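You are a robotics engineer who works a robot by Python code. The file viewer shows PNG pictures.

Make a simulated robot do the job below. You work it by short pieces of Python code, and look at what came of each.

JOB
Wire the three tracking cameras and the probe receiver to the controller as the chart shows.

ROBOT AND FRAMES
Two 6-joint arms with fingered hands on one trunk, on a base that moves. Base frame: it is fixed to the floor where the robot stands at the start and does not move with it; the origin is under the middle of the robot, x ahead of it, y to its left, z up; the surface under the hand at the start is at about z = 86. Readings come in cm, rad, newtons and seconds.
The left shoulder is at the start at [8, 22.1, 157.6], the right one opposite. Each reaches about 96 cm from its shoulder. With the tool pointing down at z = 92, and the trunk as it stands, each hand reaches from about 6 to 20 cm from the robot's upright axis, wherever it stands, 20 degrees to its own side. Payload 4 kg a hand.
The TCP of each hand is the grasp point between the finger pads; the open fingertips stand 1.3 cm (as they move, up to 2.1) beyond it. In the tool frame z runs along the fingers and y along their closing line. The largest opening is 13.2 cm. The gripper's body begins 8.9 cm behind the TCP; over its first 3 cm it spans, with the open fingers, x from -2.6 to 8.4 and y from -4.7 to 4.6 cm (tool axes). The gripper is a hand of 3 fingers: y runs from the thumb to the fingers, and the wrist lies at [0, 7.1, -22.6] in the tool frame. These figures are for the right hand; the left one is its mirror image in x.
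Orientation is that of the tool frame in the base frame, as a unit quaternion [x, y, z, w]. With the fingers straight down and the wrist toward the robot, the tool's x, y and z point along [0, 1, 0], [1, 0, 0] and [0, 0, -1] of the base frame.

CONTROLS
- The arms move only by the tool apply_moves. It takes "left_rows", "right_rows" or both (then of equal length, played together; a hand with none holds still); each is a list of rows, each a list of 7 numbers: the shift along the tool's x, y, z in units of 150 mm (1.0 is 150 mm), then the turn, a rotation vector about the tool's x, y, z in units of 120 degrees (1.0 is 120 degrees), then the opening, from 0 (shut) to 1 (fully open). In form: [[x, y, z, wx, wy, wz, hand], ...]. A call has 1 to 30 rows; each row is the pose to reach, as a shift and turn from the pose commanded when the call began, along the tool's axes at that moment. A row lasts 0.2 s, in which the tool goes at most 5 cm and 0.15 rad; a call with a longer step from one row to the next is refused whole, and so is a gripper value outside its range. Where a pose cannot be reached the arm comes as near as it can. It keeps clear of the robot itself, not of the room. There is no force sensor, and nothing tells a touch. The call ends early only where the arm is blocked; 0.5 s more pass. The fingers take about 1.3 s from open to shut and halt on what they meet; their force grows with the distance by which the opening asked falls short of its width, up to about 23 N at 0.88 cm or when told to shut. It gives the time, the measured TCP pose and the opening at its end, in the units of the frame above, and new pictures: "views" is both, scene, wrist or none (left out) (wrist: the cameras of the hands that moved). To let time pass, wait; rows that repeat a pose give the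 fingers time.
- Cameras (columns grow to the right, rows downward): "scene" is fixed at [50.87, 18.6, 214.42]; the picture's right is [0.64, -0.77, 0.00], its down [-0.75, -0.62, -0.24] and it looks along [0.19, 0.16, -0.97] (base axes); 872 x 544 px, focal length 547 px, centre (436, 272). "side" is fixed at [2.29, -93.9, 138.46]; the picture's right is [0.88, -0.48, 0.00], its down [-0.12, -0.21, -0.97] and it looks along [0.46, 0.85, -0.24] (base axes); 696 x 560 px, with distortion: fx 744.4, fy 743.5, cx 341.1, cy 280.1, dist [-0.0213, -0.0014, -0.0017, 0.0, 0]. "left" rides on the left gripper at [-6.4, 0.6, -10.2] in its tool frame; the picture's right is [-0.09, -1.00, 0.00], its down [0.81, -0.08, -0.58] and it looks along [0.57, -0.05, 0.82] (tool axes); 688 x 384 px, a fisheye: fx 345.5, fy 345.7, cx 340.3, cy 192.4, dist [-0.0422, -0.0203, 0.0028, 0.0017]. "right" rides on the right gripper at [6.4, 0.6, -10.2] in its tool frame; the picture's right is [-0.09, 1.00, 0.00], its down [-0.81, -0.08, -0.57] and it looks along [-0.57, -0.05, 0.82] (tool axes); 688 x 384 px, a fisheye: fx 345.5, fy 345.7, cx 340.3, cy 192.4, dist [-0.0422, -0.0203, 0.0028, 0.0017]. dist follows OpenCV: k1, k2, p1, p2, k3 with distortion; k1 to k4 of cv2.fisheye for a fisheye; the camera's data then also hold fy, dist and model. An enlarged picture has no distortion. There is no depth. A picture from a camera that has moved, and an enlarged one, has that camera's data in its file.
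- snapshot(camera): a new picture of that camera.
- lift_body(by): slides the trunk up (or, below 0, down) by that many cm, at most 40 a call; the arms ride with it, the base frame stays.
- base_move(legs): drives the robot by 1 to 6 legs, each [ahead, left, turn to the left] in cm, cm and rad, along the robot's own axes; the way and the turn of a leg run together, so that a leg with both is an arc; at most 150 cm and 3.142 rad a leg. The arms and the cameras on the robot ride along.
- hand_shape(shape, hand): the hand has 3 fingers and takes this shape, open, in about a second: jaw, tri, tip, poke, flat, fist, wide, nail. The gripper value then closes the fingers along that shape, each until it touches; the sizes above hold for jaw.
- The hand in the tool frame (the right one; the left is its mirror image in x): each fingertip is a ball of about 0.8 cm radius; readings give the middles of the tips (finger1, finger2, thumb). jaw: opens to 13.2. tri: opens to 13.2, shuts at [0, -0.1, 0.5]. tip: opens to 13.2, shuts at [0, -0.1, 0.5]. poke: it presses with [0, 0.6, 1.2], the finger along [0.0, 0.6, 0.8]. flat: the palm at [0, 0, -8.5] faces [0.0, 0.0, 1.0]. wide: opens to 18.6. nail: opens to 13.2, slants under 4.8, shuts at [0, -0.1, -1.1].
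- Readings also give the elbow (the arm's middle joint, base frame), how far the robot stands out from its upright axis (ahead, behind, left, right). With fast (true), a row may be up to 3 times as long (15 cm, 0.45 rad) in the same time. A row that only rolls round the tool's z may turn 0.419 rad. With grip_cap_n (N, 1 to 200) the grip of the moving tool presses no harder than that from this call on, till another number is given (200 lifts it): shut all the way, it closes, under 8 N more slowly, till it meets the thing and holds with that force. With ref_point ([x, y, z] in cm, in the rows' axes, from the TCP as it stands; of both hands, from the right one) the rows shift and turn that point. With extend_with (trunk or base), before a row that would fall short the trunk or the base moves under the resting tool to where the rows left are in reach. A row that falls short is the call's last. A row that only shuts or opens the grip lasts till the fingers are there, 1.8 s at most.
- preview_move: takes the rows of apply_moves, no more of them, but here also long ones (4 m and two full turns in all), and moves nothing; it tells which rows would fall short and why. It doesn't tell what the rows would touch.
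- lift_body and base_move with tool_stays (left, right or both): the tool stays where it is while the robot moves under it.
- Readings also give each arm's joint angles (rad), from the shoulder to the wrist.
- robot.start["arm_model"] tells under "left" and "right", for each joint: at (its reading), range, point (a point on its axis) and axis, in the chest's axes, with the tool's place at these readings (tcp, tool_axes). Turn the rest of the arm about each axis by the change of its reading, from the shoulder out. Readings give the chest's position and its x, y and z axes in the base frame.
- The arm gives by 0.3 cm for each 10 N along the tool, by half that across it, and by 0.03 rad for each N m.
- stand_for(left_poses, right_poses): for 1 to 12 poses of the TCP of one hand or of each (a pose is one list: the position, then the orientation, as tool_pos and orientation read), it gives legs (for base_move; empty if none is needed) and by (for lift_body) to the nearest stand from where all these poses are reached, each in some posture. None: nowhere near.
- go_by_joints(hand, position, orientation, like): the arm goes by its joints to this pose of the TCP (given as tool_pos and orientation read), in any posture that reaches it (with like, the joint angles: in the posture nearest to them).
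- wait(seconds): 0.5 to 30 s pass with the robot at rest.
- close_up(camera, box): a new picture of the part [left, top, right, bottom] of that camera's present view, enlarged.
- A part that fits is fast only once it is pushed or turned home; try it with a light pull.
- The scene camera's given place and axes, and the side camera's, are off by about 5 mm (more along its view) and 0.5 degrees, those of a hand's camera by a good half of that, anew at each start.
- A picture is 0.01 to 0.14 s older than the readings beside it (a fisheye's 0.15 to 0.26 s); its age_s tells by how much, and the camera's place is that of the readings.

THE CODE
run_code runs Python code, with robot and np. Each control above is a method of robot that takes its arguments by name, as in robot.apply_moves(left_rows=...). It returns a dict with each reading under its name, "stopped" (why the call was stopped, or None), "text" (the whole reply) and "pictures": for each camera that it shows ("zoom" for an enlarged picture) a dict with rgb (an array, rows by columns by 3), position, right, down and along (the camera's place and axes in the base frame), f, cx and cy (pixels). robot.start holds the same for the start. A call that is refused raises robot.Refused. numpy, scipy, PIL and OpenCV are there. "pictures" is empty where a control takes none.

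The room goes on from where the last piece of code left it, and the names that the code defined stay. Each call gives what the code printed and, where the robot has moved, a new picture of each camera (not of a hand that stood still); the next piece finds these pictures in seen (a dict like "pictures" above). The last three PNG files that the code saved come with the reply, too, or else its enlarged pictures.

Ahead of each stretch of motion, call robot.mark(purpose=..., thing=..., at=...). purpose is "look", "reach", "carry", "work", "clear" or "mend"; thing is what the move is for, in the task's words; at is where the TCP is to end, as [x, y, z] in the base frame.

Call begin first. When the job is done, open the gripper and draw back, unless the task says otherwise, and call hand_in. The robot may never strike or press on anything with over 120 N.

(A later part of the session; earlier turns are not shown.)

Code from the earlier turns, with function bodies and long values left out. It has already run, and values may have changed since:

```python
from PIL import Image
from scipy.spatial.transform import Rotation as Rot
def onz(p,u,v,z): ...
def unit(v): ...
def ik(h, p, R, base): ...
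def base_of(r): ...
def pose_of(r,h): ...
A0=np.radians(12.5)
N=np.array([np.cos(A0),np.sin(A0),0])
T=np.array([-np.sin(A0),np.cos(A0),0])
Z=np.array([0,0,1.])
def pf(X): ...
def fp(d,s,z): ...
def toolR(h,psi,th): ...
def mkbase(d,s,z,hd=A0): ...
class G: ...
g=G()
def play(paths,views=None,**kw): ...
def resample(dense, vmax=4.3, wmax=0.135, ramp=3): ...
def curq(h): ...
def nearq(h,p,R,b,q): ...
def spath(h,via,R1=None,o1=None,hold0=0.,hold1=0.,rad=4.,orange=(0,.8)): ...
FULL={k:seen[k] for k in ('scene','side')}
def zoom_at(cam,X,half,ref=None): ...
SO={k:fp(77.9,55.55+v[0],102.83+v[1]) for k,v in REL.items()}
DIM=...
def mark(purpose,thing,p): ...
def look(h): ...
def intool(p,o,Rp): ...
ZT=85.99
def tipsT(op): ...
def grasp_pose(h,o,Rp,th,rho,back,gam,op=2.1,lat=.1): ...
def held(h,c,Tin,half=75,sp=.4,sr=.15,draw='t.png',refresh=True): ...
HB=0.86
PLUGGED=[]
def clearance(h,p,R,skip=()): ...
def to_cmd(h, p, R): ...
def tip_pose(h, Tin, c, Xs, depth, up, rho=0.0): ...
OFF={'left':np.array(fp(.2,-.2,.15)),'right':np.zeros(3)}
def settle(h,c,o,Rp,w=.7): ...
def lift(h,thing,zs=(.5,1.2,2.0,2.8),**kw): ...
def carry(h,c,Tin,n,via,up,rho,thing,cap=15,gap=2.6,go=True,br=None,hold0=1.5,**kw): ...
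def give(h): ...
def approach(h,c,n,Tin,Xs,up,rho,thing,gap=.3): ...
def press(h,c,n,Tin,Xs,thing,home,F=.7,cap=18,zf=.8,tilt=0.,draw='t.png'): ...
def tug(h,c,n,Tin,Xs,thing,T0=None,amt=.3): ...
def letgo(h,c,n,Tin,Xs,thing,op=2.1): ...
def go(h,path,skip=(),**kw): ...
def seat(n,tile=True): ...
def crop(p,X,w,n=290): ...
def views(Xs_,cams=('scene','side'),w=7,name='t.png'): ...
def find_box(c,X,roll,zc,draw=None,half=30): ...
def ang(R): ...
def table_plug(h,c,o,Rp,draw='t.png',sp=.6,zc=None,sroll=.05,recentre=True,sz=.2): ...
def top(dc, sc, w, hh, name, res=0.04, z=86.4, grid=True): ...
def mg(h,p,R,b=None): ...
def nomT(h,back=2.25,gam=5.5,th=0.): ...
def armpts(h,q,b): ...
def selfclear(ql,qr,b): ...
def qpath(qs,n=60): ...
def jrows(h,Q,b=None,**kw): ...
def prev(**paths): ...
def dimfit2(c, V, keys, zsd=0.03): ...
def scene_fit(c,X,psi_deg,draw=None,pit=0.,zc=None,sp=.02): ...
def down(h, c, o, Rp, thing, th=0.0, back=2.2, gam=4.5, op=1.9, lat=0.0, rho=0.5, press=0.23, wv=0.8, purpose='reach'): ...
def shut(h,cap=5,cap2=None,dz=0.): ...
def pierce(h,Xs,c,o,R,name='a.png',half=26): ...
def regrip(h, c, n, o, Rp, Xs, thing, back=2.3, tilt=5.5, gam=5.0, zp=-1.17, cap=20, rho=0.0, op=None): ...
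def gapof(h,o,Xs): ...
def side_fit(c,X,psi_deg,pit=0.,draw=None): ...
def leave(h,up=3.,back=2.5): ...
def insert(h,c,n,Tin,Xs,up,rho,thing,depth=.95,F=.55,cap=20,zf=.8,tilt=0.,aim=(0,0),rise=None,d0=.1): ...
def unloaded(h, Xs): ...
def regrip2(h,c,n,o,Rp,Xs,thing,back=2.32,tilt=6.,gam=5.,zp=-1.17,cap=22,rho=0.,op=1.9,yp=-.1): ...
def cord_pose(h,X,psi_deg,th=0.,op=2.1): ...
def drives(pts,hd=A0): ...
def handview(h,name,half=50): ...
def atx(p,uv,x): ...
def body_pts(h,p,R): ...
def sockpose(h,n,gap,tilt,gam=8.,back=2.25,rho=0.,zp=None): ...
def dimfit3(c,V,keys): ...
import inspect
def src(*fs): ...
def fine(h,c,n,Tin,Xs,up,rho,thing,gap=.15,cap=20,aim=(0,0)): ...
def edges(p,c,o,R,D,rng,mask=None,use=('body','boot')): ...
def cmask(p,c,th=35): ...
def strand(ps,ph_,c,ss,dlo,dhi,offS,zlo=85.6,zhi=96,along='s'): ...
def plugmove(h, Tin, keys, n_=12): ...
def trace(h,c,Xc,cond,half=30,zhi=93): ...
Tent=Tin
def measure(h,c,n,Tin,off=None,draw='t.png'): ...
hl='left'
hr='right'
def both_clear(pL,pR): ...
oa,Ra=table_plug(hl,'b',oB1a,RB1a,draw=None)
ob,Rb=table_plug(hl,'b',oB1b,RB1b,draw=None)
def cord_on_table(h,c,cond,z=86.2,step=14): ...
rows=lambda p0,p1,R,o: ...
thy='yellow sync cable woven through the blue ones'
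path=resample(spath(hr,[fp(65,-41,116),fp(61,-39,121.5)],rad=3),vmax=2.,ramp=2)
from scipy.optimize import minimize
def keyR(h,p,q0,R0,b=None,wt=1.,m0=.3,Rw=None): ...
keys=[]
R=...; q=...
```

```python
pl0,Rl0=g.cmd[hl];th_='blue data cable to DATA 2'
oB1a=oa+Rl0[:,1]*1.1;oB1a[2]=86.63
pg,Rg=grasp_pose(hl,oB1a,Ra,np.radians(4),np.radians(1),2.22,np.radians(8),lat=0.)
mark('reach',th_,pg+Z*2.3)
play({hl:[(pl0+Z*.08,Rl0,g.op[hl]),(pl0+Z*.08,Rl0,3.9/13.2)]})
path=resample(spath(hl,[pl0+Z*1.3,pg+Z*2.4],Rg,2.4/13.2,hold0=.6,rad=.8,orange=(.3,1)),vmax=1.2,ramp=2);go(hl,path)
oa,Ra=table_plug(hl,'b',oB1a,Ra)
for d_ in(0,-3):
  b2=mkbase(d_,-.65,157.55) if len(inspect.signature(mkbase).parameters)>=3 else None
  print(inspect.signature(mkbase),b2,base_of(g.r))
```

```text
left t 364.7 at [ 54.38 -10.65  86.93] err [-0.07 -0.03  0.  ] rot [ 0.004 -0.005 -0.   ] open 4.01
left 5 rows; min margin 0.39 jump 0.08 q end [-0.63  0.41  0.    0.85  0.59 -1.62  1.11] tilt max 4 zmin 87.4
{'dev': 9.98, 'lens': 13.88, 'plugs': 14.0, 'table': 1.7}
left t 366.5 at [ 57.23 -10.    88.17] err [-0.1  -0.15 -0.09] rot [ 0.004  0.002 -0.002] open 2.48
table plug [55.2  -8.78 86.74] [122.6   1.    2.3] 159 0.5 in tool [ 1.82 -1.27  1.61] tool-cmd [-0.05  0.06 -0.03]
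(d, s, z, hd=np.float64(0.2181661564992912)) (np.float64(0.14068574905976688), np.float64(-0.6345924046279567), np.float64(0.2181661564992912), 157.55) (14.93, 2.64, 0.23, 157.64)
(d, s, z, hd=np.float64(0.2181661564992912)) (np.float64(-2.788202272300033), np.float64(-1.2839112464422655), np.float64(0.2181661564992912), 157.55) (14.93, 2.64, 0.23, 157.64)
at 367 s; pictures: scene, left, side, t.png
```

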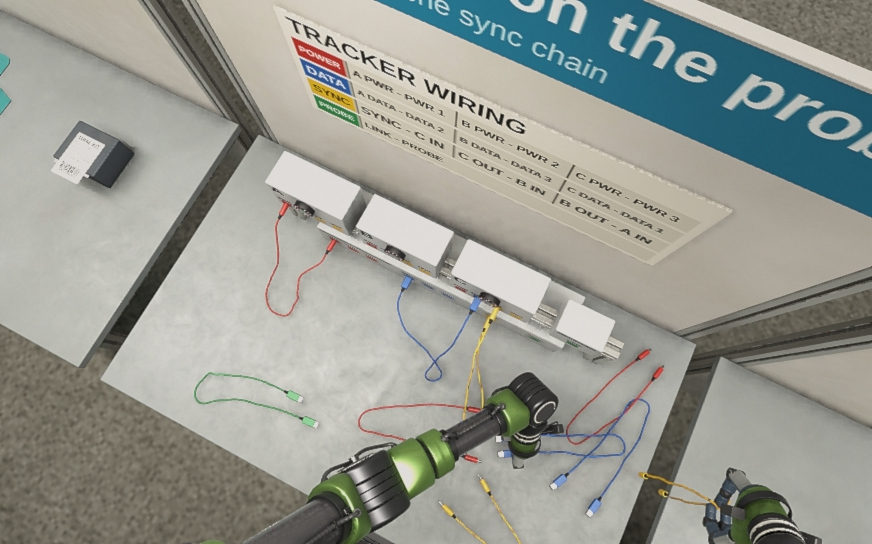

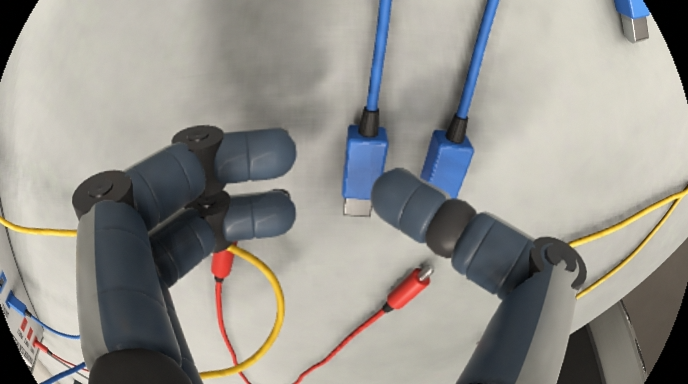

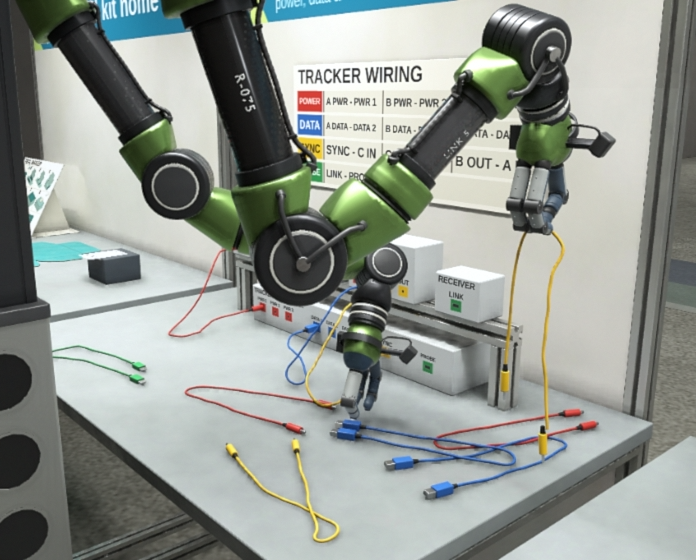

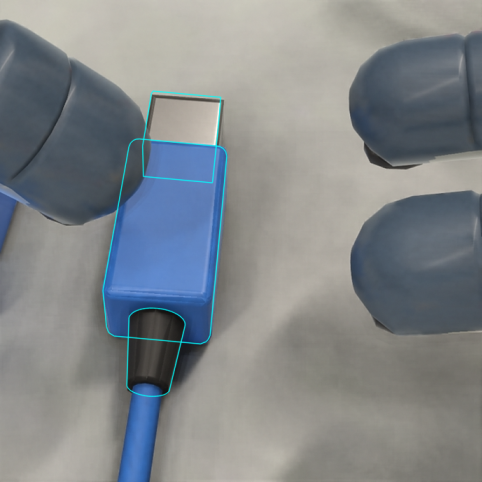

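```python
ob,Rb=table_plug(hl,'b',ob,Rb,draw=None)
A_=oa-Ra[:,0]*4.0;uA=unit(Ra[:,0]*[1,1,0]);tb=((A_-ob)@uA)/(Rb[:,0]@uA);B_=ob+Rb[:,0]*tb;print('b station',tb,'separation',np.linalg.norm((A_-B_)[:2]))
M_=A_+(B_-A_)*.43;opx=3.0
Rg=toolR(hl,np.arctan2(uA[1],uA[0])-np.radians(2),np.radians(1))
pt=M_-Rg@np.array([0,-.9-opx/2,-1.17]);pt[2]=ZT+HB-(tipsT(opx)@Rg.T)[:,2].min()+.15
p1,R1=to_cmd(hl,pt,Rg);p1[2]=pt[2];sw=R1[:,1]*1.75
path=resample(spath(hl,[p1+Z*1.7,p1],R1,opx/13.2,rad=.5,hold1=1.3),vmax=1.,wmax=.1,ramp=2)+[(p1+sw*t,R1,opx/13.2) for t in(.3,.7,1)]
mark('reach',th_,p1+sw);go(hl,path)
oa,Ra=table_plug(hl,'b',oa+sw*.5,Ra);ob,Rb=table_plug(hl,'b',ob,Rb,draw=None)
```

```text
table plug [ 52.53 -10.64  86.77] [120.1   0.6  -0.1] 160 0.13 in tool [ 1.64 -4.51  1.53] tool-cmd [-0.05  0.05 -0.02]
b station -3.8829462912588304 separation 3.4206035962112127
left 8 rows; min margin 0.16 jump 0.07 q end [-0.6   0.56  0.    0.52  0.62 -1.46  0.94] tilt max 4 zmin 86.0
{'dev': 7.64, 'lens': 12.18, 'plugs': 11.75, 'table': 0.24}
left t 373.3 at [ 59.6  -10.9   85.97] err [-0.12 -0.04 -0.  ] rot [ 0.003  0.002 -0.002] open 2.96
table plug [56.14 -8.2  86.61] [124.4   1.    2.7] 153 0.93 in tool [ 4.04 -1.65 -0.67] tool-cmd [-0.12  0.02 -0.1 ]
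Traceback (most recent call last):
  File "code215", line 10, in <module>
    oa,Ra=table_plug(hl,'b',oa+sw*.5,Ra);ob,Rb=table_plug(hl,'b',ob,Rb,draw=None)
                                               ~~~~~~~~~~^^^^^^^^^^^^^^^^^^^^^^^^
  File "code74", line 4, in table_plug
    Xc=center_init(pz,c,o-Rp[:,0]*1.4,zc) if recentre else o-Rp[:,0]*1.4
       ~~~~~~~~~~~^^^^^^^^^^^^^^^^^^^^^^^
  File "code27", line 6, in center_init
    n,lab,stt,cen=cv2.connectedComponentsWithStats(m);uv=proj(p,X);i=1+np.argmin(np.linalg.norm(cen[1:]-uv,axis=1))
                                                                       ~~~~~~~~~^^^^^^^^^^^^^^^^^^^^^^^^^^^^^^^^^^^
ValueError: attempt to get argmin of an empty sequence
at 375 s; pictures: scene, left, side, t.png
```

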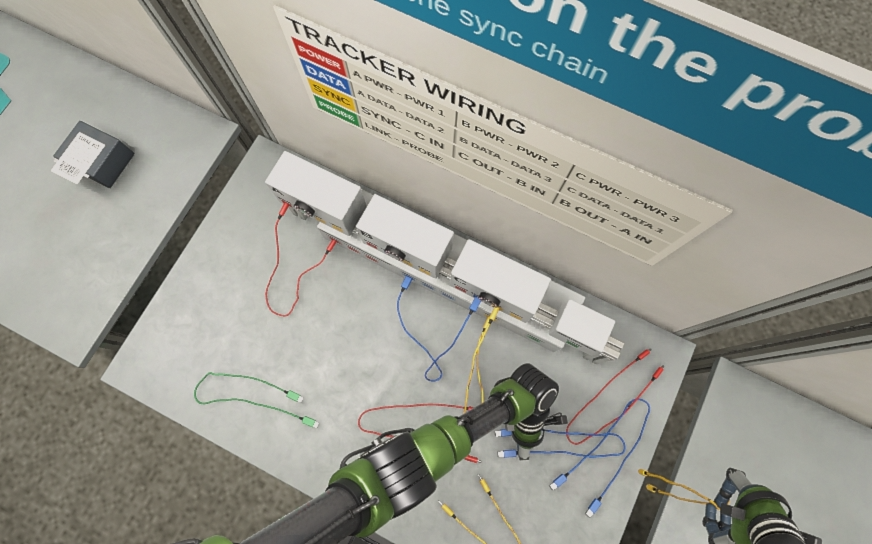

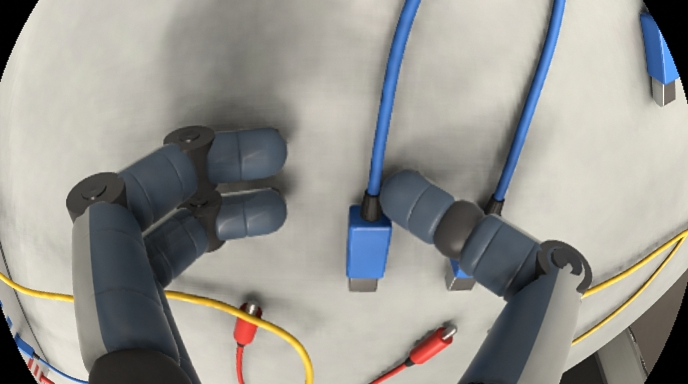

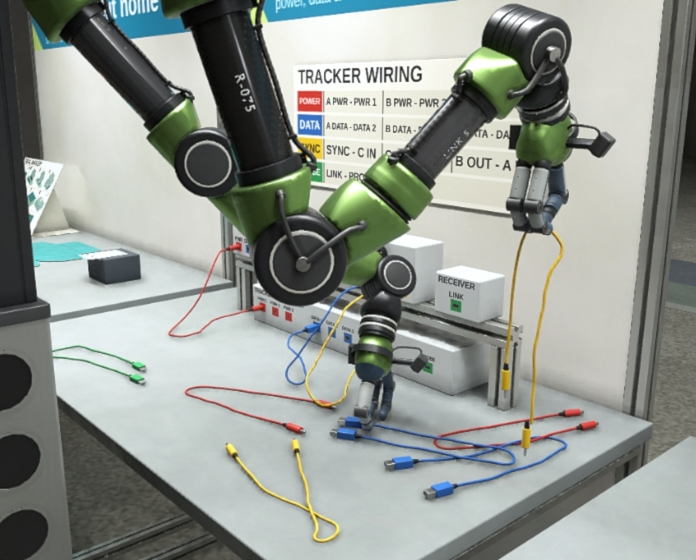

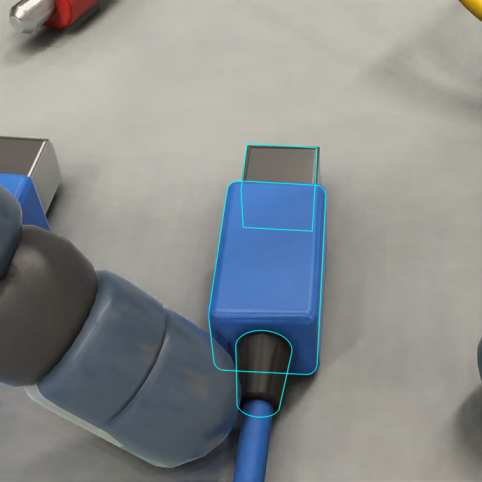

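```python
oa2=settle(hl,'b',oa,Ra,.8)
pg,Rg=grasp_pose(hl,oa2,Ra,np.radians(4),np.radians(1),2.24,np.radians(8),op=2.1,lat=-.08)
p1,R1=to_cmd(hl,pg,Rg);p1[2]=pg[2]-.1;p0,R0=g.cmd[hl];print(pg[2],R0.T@(p1-p0))
dl=R0.T@(p1-p0);pm=p0+R0@np.array([dl[0]*.15,dl[1]*.75,0])
Rm=R0@Rot.from_rotvec(Rot.from_matrix(R0.T@R1).as_rotvec()/2).as_matrix()
play({hl:[((p0+pm)/2,R0,2.7/13.2),(pm,Rm,2.35/13.2),((pm+p1)/2+Z*.15,R1,2.1/13.2),(p1+Z*.15,R1,2.1/13.2),(p1,R1,2.1/13.2)]});print(g.r['left_fingertips'])
look(hl);Tin=intool(g.last[hl],oa2,Ra);print(Tin[0])
shut(hl,5,14)
Tin,pz,o_,R_=held(hl,'b',Tin)
```

```text
85.85752504971373 [ 1.832 -1.336  0.24 ]
left t 380.3 at [57.6  -9.87 85.85] err [-0.04  0.09  0.09] rot [ 0.001 -0.002  0.003] open 2.12
[[-1.27, 1.92, -1.12], [1.23, 1.79, -1.06], [0.01, -1.84, -1.36]]
[ 2.187 -0.463 -0.704]
left t 381.7 at [57.56 -9.87 85.84] err [-0.08  0.09  0.08] rot [ 0.001 -0.002  0.003] open 1.04
[[-1.26, 1.26, -1.12], [1.29, 1.29, -1.12], [0.01, -1.46, -1.35]]
left t 382.5 at [57.52 -9.89 85.87] err [-0.12  0.07  0.11] rot [ 0.002 -0.003  0.001] open 1.01
[[-1.23, 1.13, -1.25], [1.29, 1.29, -1.12], [0.0, -1.32, -1.39]]
plug [56.405 -8.156 86.64 ] [123.3   0.3   3.1] n 137 0.44 [0.015 0.017 0.025 0.007 0.006 0.002] | in tool [ 2.18 -0.19 -0.81] theta 3.5 yaw-to-thumb 6.4
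at 383 s; pictures: scene, left, side, t.png
```

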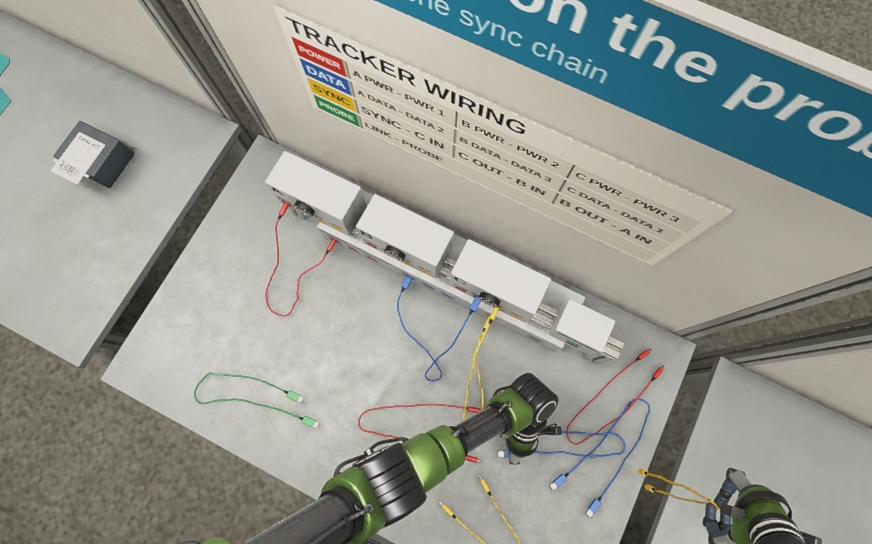

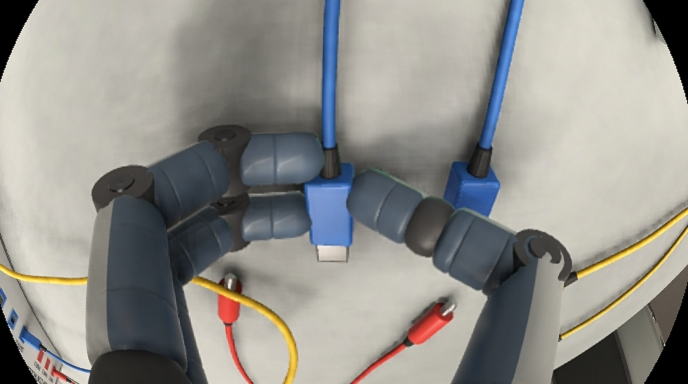

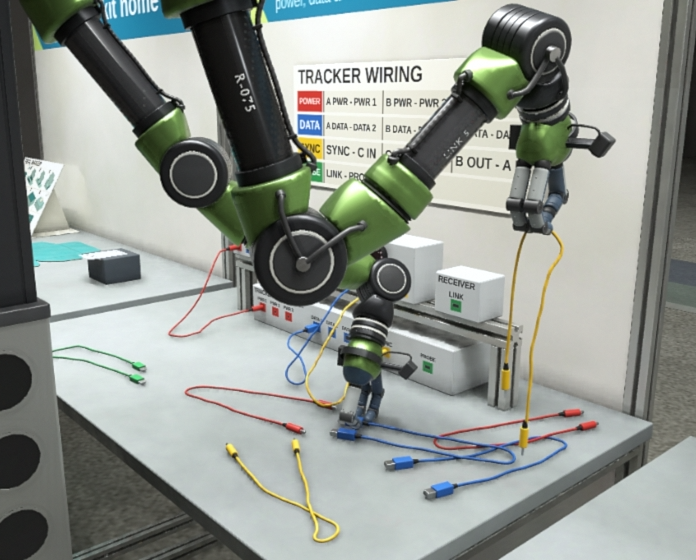

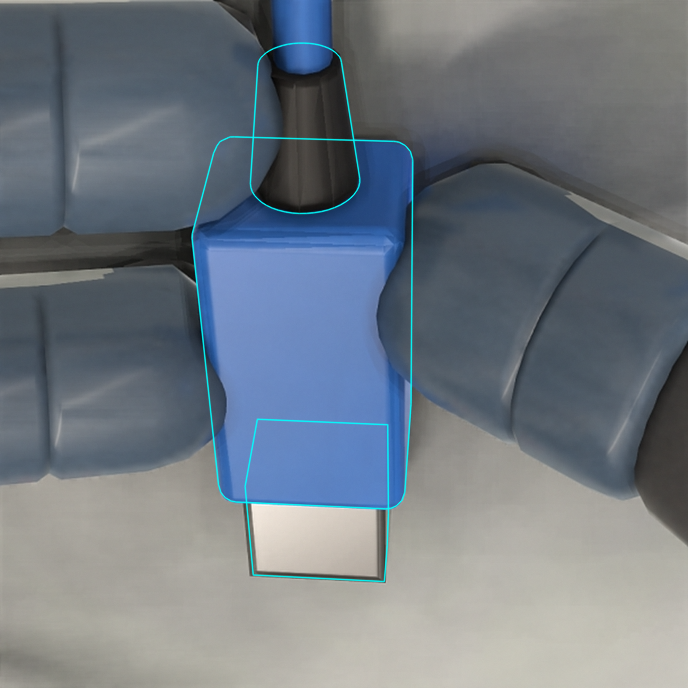

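```python
h=hl;n='DATA2'
lift(h,th_,(.5,1.3))
for dep,up in((0,2),(.95,4),(1.3,6)):
    p,R=tip_pose(h,Tin,'b',SO[n]+OFF[h],dep,np.radians(up),0);print(dep,up,clearance(h,p,R),[round(float(x[1]),2) for x in ik(h,p,R,base_of(g.r))])
r_=carry(h,'b',Tin,n,[fp(56,-7,98),fp(57,14,102),fp(64,21,96)],2.,0.,th_,cap=16,go=False)
```

```text
left t 384.3 at [57.49 -9.92 86.99] err [-0.15  0.05 -0.07] rot [-0.    -0.003  0.001] open 1.02
[[-1.23, 1.13, -1.25], [1.29, 1.29, -1.12], [0.0, -1.32, -1.39]]
0 2 {'dev': 1.39, 'lens': 4.09, 'plugs': 0.77, 'table': 3.14} [0.6, 0.38]
0.95 4 {'dev': 0.53, 'lens': 3.97, 'plugs': 0.68, 'table': 2.97} [0.58, 0.4]
1.3 6 {'dev': 0.18, 'lens': 4.13, 'plugs': 0.62, 'table': 2.8} [0.59, 0.41]
left 22 rows; min margin 0.11 jump 0.24 q end [-0.13  0.27  0.    1.09 -0.65 -1.32 -1.38] tilt max 34 zmin 88.4
{'dev': 3.96, 'lens': 5.68, 'plugs': 2.4, 'table': 2.58}
margin at full depth [0.47, 0.39]
NOT MOVED
at 384 s; pictures: scene, left, side
```

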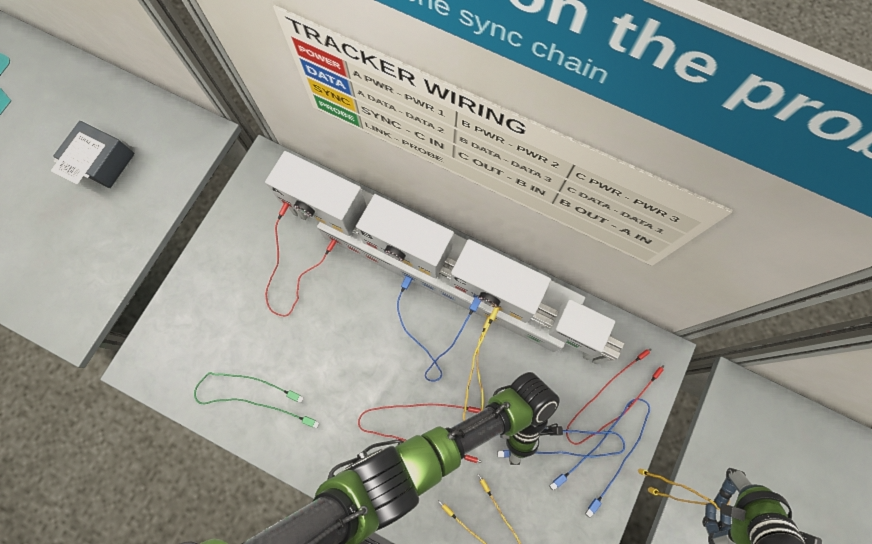

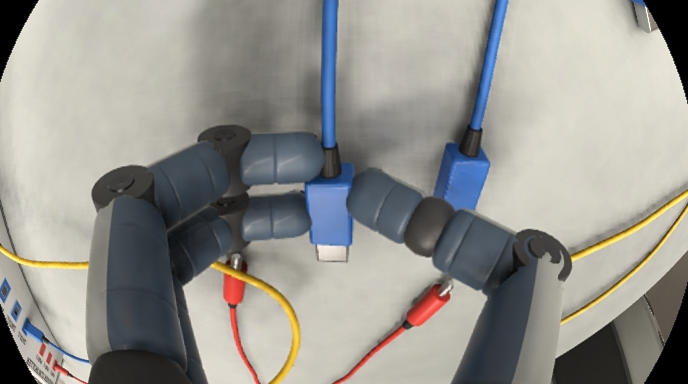

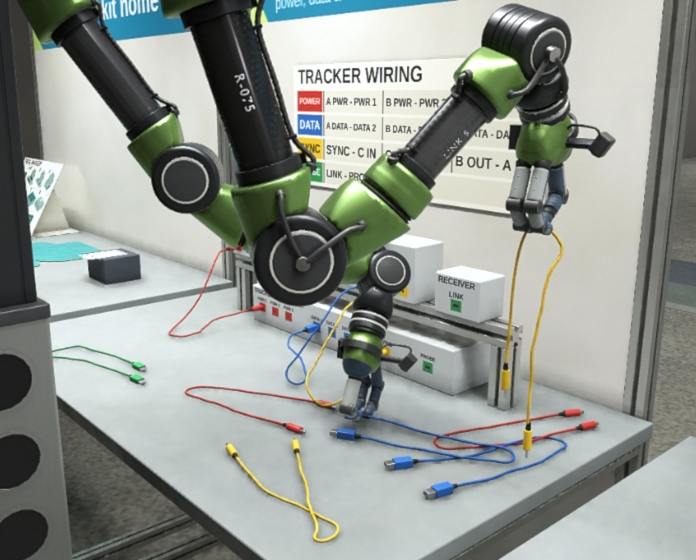

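```python
r_=carry(h,'b',Tin,n,[fp(56,-7,94.5),fp(55.5,13,97),fp(63,21.5,95)],2.5,0.,th_,cap=17)
if r_ is None: Tin,Xs,o_,R_=measure(h,'b',n,Tin)
```

```text
left 21 rows; min margin 0.11 jump 0.22 q end [-0.13  0.26  0.    1.1  -0.66 -1.31 -1.37] tilt max 30 zmin 88.3
{'dev': 4.05, 'lens': 5.78, 'plugs': 2.4, 'table': 2.56}
margin at full depth [0.48, 0.39]
left t 389.6 at [72.07 21.06 88.84] err [-0.03 -0.02 -0.02] rot [ 0.003  0.004 -0.   ] open 0.94
[[-1.23, 1.13, -1.25], [1.29, 1.29, -1.12], [-0.02, -1.21, -1.42]]
plug [74.147 21.088 89.821] [0.2 4.9 3.2] n 134 0.28 [0.022 0.004 0.023 0.008 0.005 0.003] | in tool [ 2.19 -0.21 -0.85] theta 0.8 yaw-to-thumb 6.5
socket DATA2 [78.276 21.144 89.833] off [ 0.376 -0.156  0.023] rot [0.001 0.    0.   ] bias 0.017 [('DATA2', 56), ('DATA3', 33), ('PWR3', 56), ('PWR2', 56), ('PROBE', 56)] med 0.20 [0.007 0.002 0.005]
socket - tip (ahead,left,up) [ 2.819  0.052 -0.102]
at 390 s; pictures: scene, left, side, t.png
```

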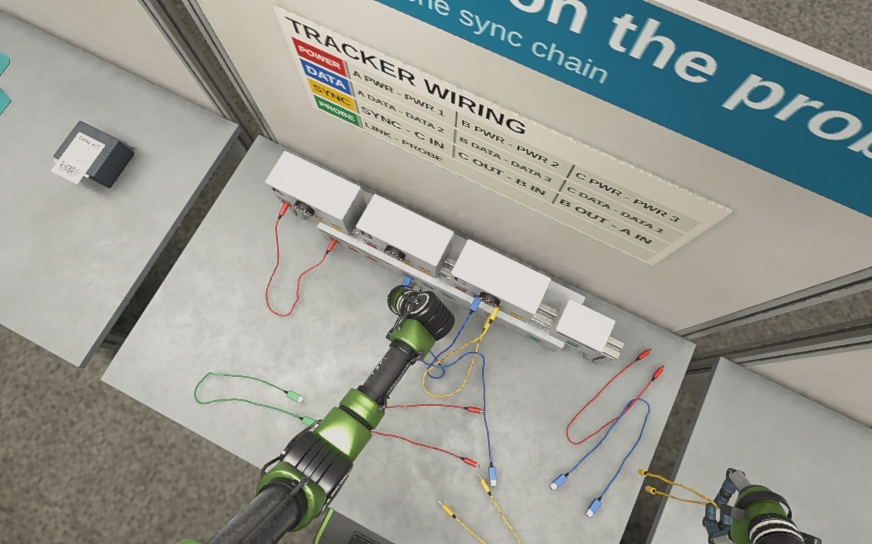

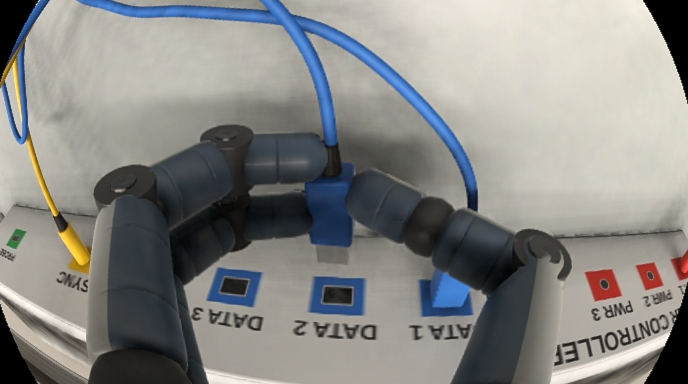

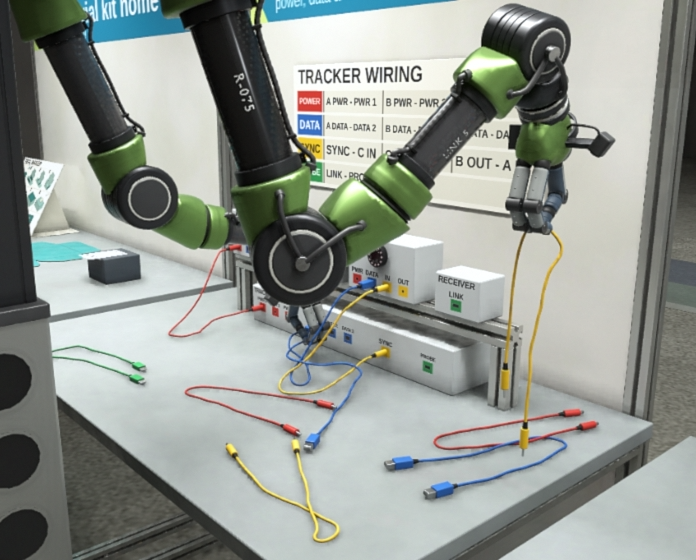

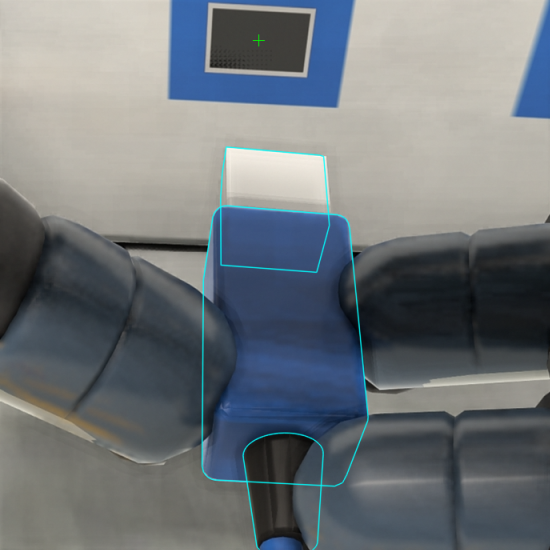

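```python
top(61,6,36,36,'top.png',.04)
Image.fromarray(zoom_at('side',fp(64,8,91),75)['rgb']).save('a.png')
views([fp(48,-8,86.6)],w=8)
```

```text
at 390 s; pictures: top.png, a.png, t.png
```

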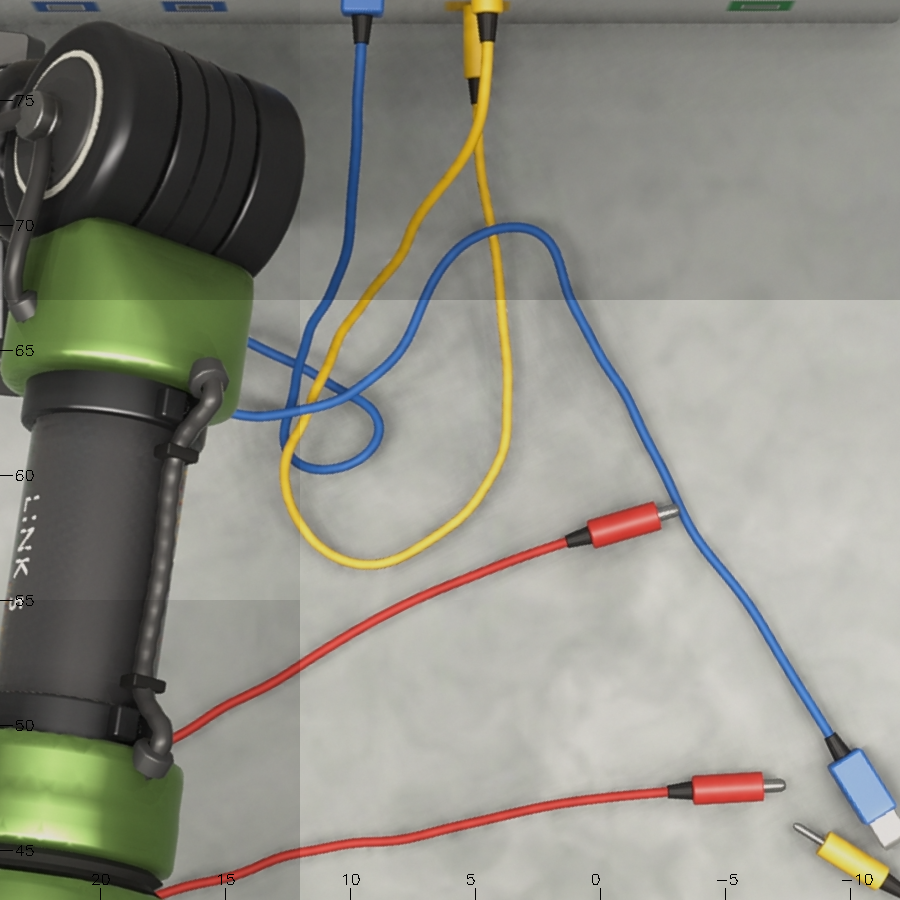

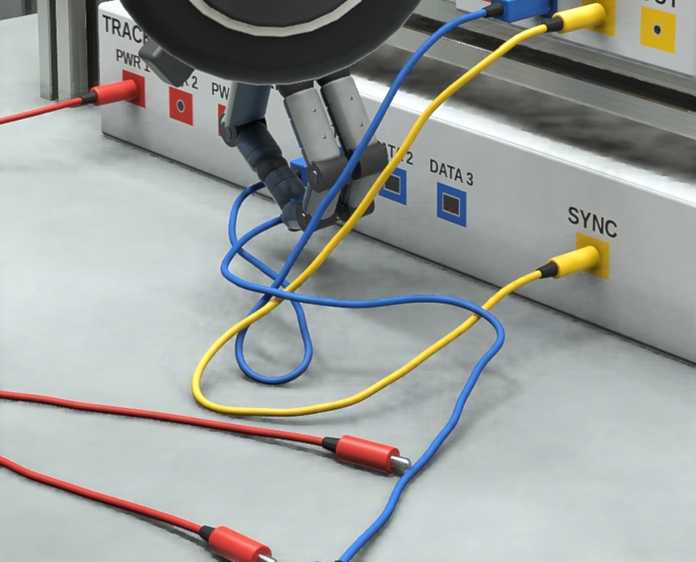

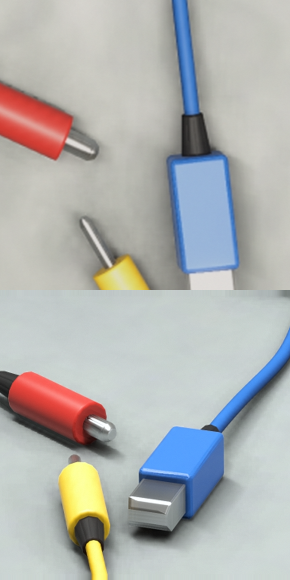

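```python
Tin,Xs,o_,R_=approach(h,'b',n,Tin,Xs,3.,0.,th_,gap=.22)
pierce(h,Xs,'b',o_,R_,half=30)
for dep,up in((0,3),(.95,5),(1.3,7)):
    p,R=tip_pose(h,Tin,'b',SO[n],dep,np.radians(up),0);print(dep,up,clearance(h,p,R),'hand lean',np.degrees(np.arcsin(-R[:,2]@T)).round(1))
```

```text
left t 391.2 at [74.58 21.   88.8 ] err [-0.12 -0.12 -0.06] rot [ 0.003  0.002 -0.   ] open 0.94
plug [76.743 21.255 89.819] [0.1 3.3 0.3] n 136 0.29 [0.022 0.003 0.024 0.008 0.005 0.003] | in tool [ 2.21 -0.21 -0.83] theta 0.6 yaw-to-thumb 6.5
socket DATA2 [78.365 21.199 89.96 ] off [ 0.465 -0.101  0.15 ] rot [ 0.002 -0.001  0.   ] bias 0.019 [('DATA2', 45), ('PWR3', 56)] med 0.16 [0.03  0.003 0.024]
socket - tip (ahead,left,up) [ 0.31  -0.06   0.065]
0 3 {'dev': 1.3, 'lens': 3.25, 'plugs': 0.42, 'table': 2.94} hand lean 7.8
0.95 5 {'dev': 0.76, 'lens': 3.12, 'plugs': 0.29, 'table': 2.83} hand lean 7.8
1.3 7 {'dev': 0.42, 'lens': 3.28, 'plugs': 0.24, 'table': 2.71} hand lean 7.8
at 391 s; pictures: scene, left, side, t.png, a.png
```

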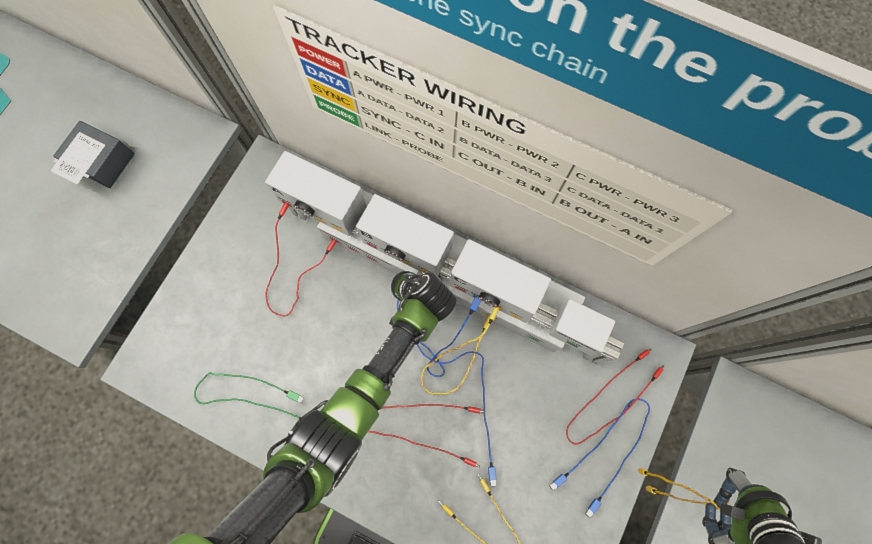

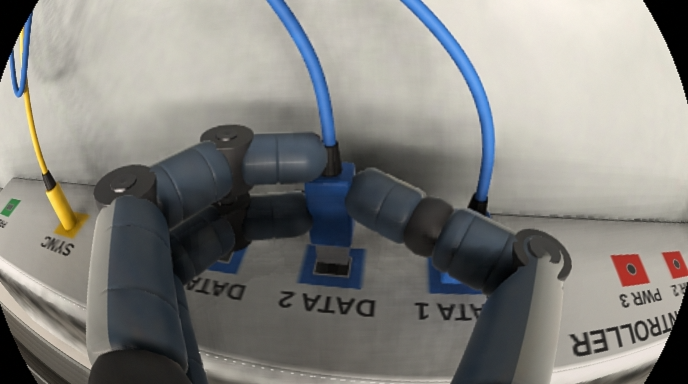

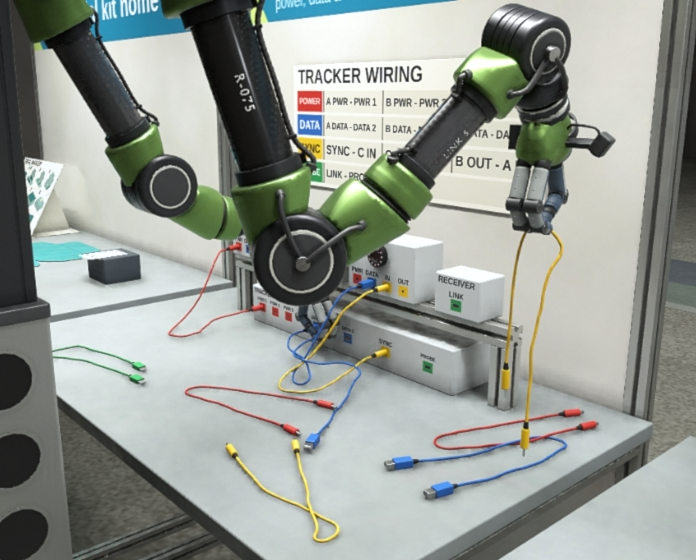

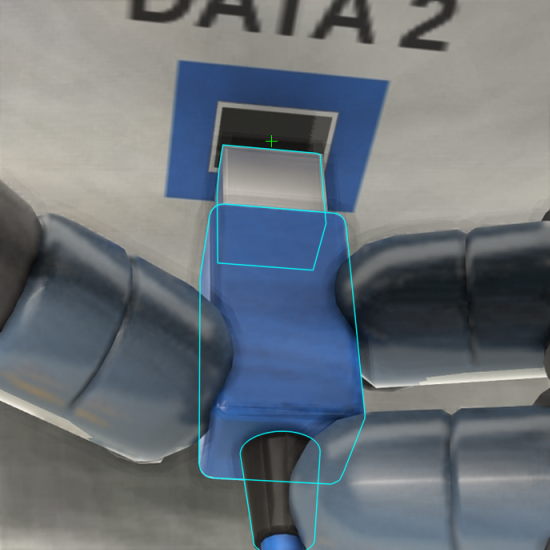

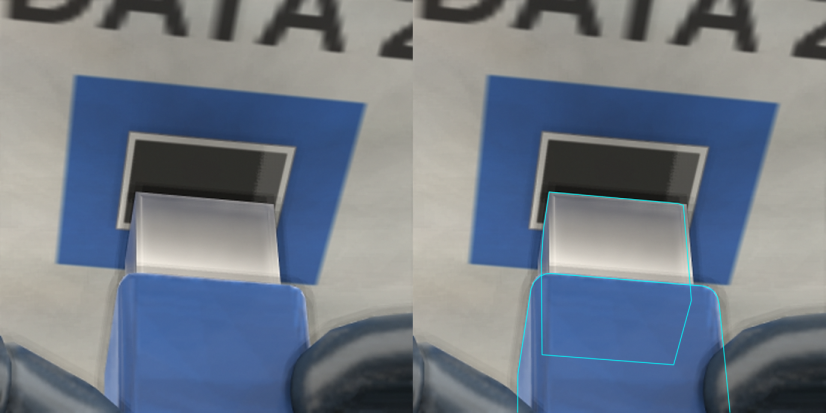

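```python
def seat_flat(h,c,n,Tin,Xs,thing,up=3.5,t1=2.,t2=2.5,cap=17,aim=(.025,0),rho=0.):
    global Tent
    Tent=Tin;g.nopin=True
    Tin,Xs,o,R=insert(h,c,n,Tin,Xs,up,rho,thing,depth=.95,F=.5,cap=cap,tilt=t1,aim=aim)
    gp=(Xs-o)@N
    if gp>.8 or abs(np.degrees(np.arcsin(R[2,0])))>7: print('DID NOT ENTER WELL');return Tin,Xs,o,R
    Tin,Xs,o,R=press(h,c,n,Tin,Xs,thing,DIM[c]['pl']+.27,F=.9,cap=21,tilt=t2)
    gapof(h,o,Xs);p,Rt=pose_of(g.r,h);print(clearance(h,p-(Xs-SO[n]),Rt))
    return Tin,Xs,o,R
Tin,Xs,o_,R_=seat_flat(h,'b',n,Tin,Xs,th_)
```

```text
left t 392.9 at [75.69 21.02 88.97] err [-0.82 -0.03 -0.3 ] rot [ 0.003  0.01  -0.003] open 0.96
[[-1.23, 1.13, -1.25], [1.29, 1.29, -1.12], [-0.02, -1.21, -1.42]]
socket DATA2 [78.236 21.147 89.885] off [ 0.336 -0.153  0.075] rot [ 0.001 -0.001 -0.   ] bias 0.019 [('DATA2', 25), ('PWR3', 56)] med 0.22 [0.032 0.003 0.027]
plug [77.758 21.181 89.855] [-0.7  3.8  0.4] 91 0.24 in tool [ 2.14 -0.18 -0.78] socket-face [ 0.478 -0.034  0.03 ]
gap on the axis 0.511
left t 394.2 at [76.28 21.08 88.96] err [-1.29  0.05 -0.57] rot [0.003 0.017 0.002] open 0.94
[[-1.23, 1.13, -1.25], [1.23, 1.23, -0.97], [-0.02, -1.21, -1.42]]
socket DATA2 [78.181 21.142 89.897] off [ 0.281 -0.158  0.087] rot [ 0.002 -0.001  0.001] bias 0.021 [('DATA2', 16), ('PWR3', 56)] med 0.21 [0.034 0.005 0.029]
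plug [78.171 21.158 89.899] [0.1 2.7 1.6] 93 0.29 in tool [ 2.08 -0.17 -0.68] socket-face [ 0.01  -0.015 -0.003]
gap on the axis 0.007
{'dev': 0.22, 'lens': 3.0, 'plugs': 0.39, 'table': 3.04}
at 394 s; pictures: scene, left, side, t.png
```

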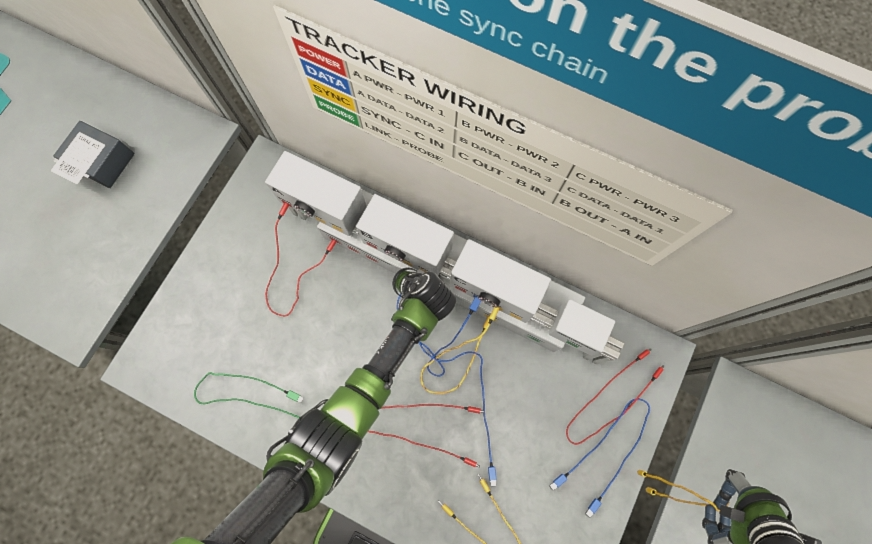

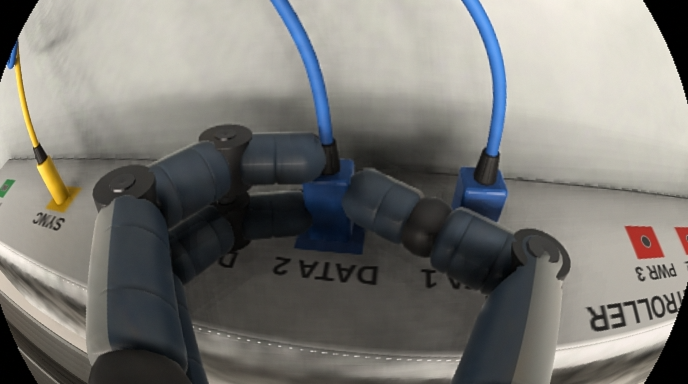

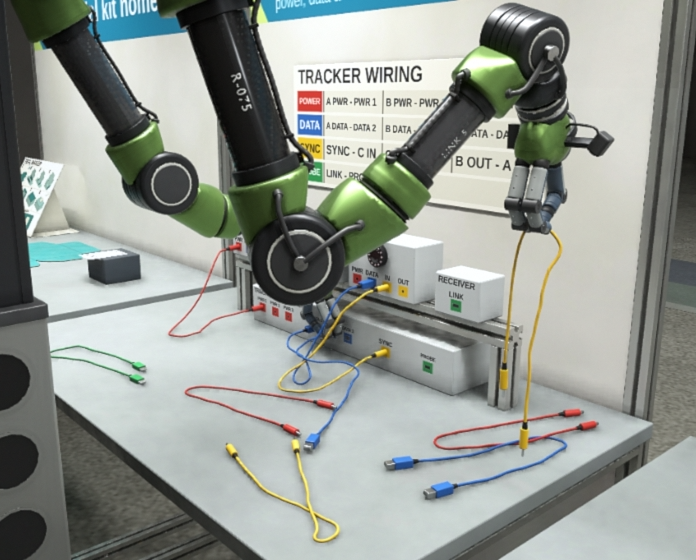

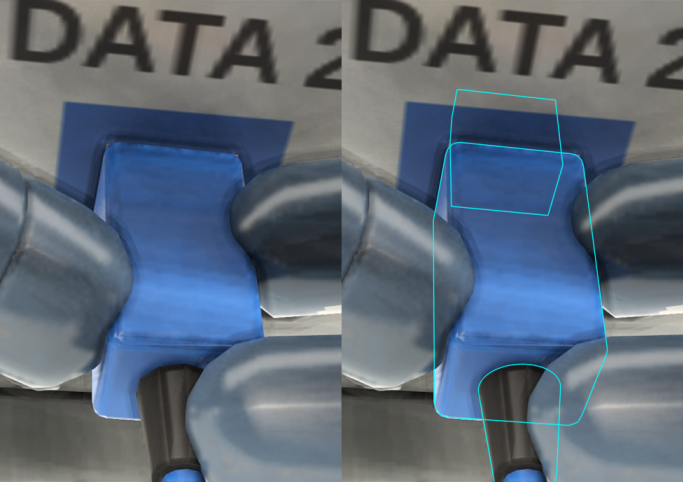

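```python
def finish(h,c,n,Tin,Xs,thing,op=2.1,lim=.1):
    Tin,Xs,o,R=tug(h,c,n,Tin,Xs,thing,T0=Tent);gp=gapof(h,o,Xs)
    if gp>lim: print('CAME LOOSE?');return Tin,Xs,o,R
    out=letgo(h,c,n,Tin,Xs,thing,op=op);gapof(h,out[2],out[1]);g.nopin=False;print(PLUGGED);return out
Tin,Xs,o_,R_=finish(h,'b',n,Tin,Xs,th_,op=2.1)
oB,RB=find_box('b',fp(47.3,-10.5,86.6),0,86.53,draw='a.png')
```

```text
left t 395.3 at [76.18 21.06 89.07] err [ 0.02 -0.06  0.28] rot [0.003 0.003 0.002] open 0.94
socket DATA2 [78.105 21.081 89.887] off [ 0.205 -0.219  0.077] rot [ 0.002 -0.001 -0.   ] bias 0.021 [('DATA2', 18), ('PWR3', 56)] med 0.17 [0.033 0.004 0.027]
plug [78.062 21.094 89.878] [0.  3.7 1.5] 94 0.24 in tool [ 2.13 -0.18 -0.71] socket-face [ 0.043 -0.012  0.009]
gap on the axis 0.054
left t 396.2 at [76.4  21.02 89.04] err [ 0.03 -0.08  0.13] rot [ 0.006 -0.002  0.001] open 2.19
socket DATA2 [78.935 20.697 89.532] off [ 1.035 -0.603 -0.278] rot [0.047 0.032 0.072] bias -0.128 [('DATA2', 27), ('PWR3', 56)] med 1.43 [0.071 0.005 0.056]
plug [78.781 20.695 89.486] [-1.3  7.6  0. ] 55 0.56 in tool [ 2.53 -0.05 -0.  ] socket-face [0.154 0.003 0.047]
gap on the axis 0.209
['PWR1', 'APWR', 'SYNC', 'CIN', 'DATA1', 'CDATA', 'DATA2']
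scene plug [ 46.4  -11.25  86.63] [-147.2    0.     2.8] 178 0.32
at 397 s; pictures: scene, left, side, t.png, a.png
```

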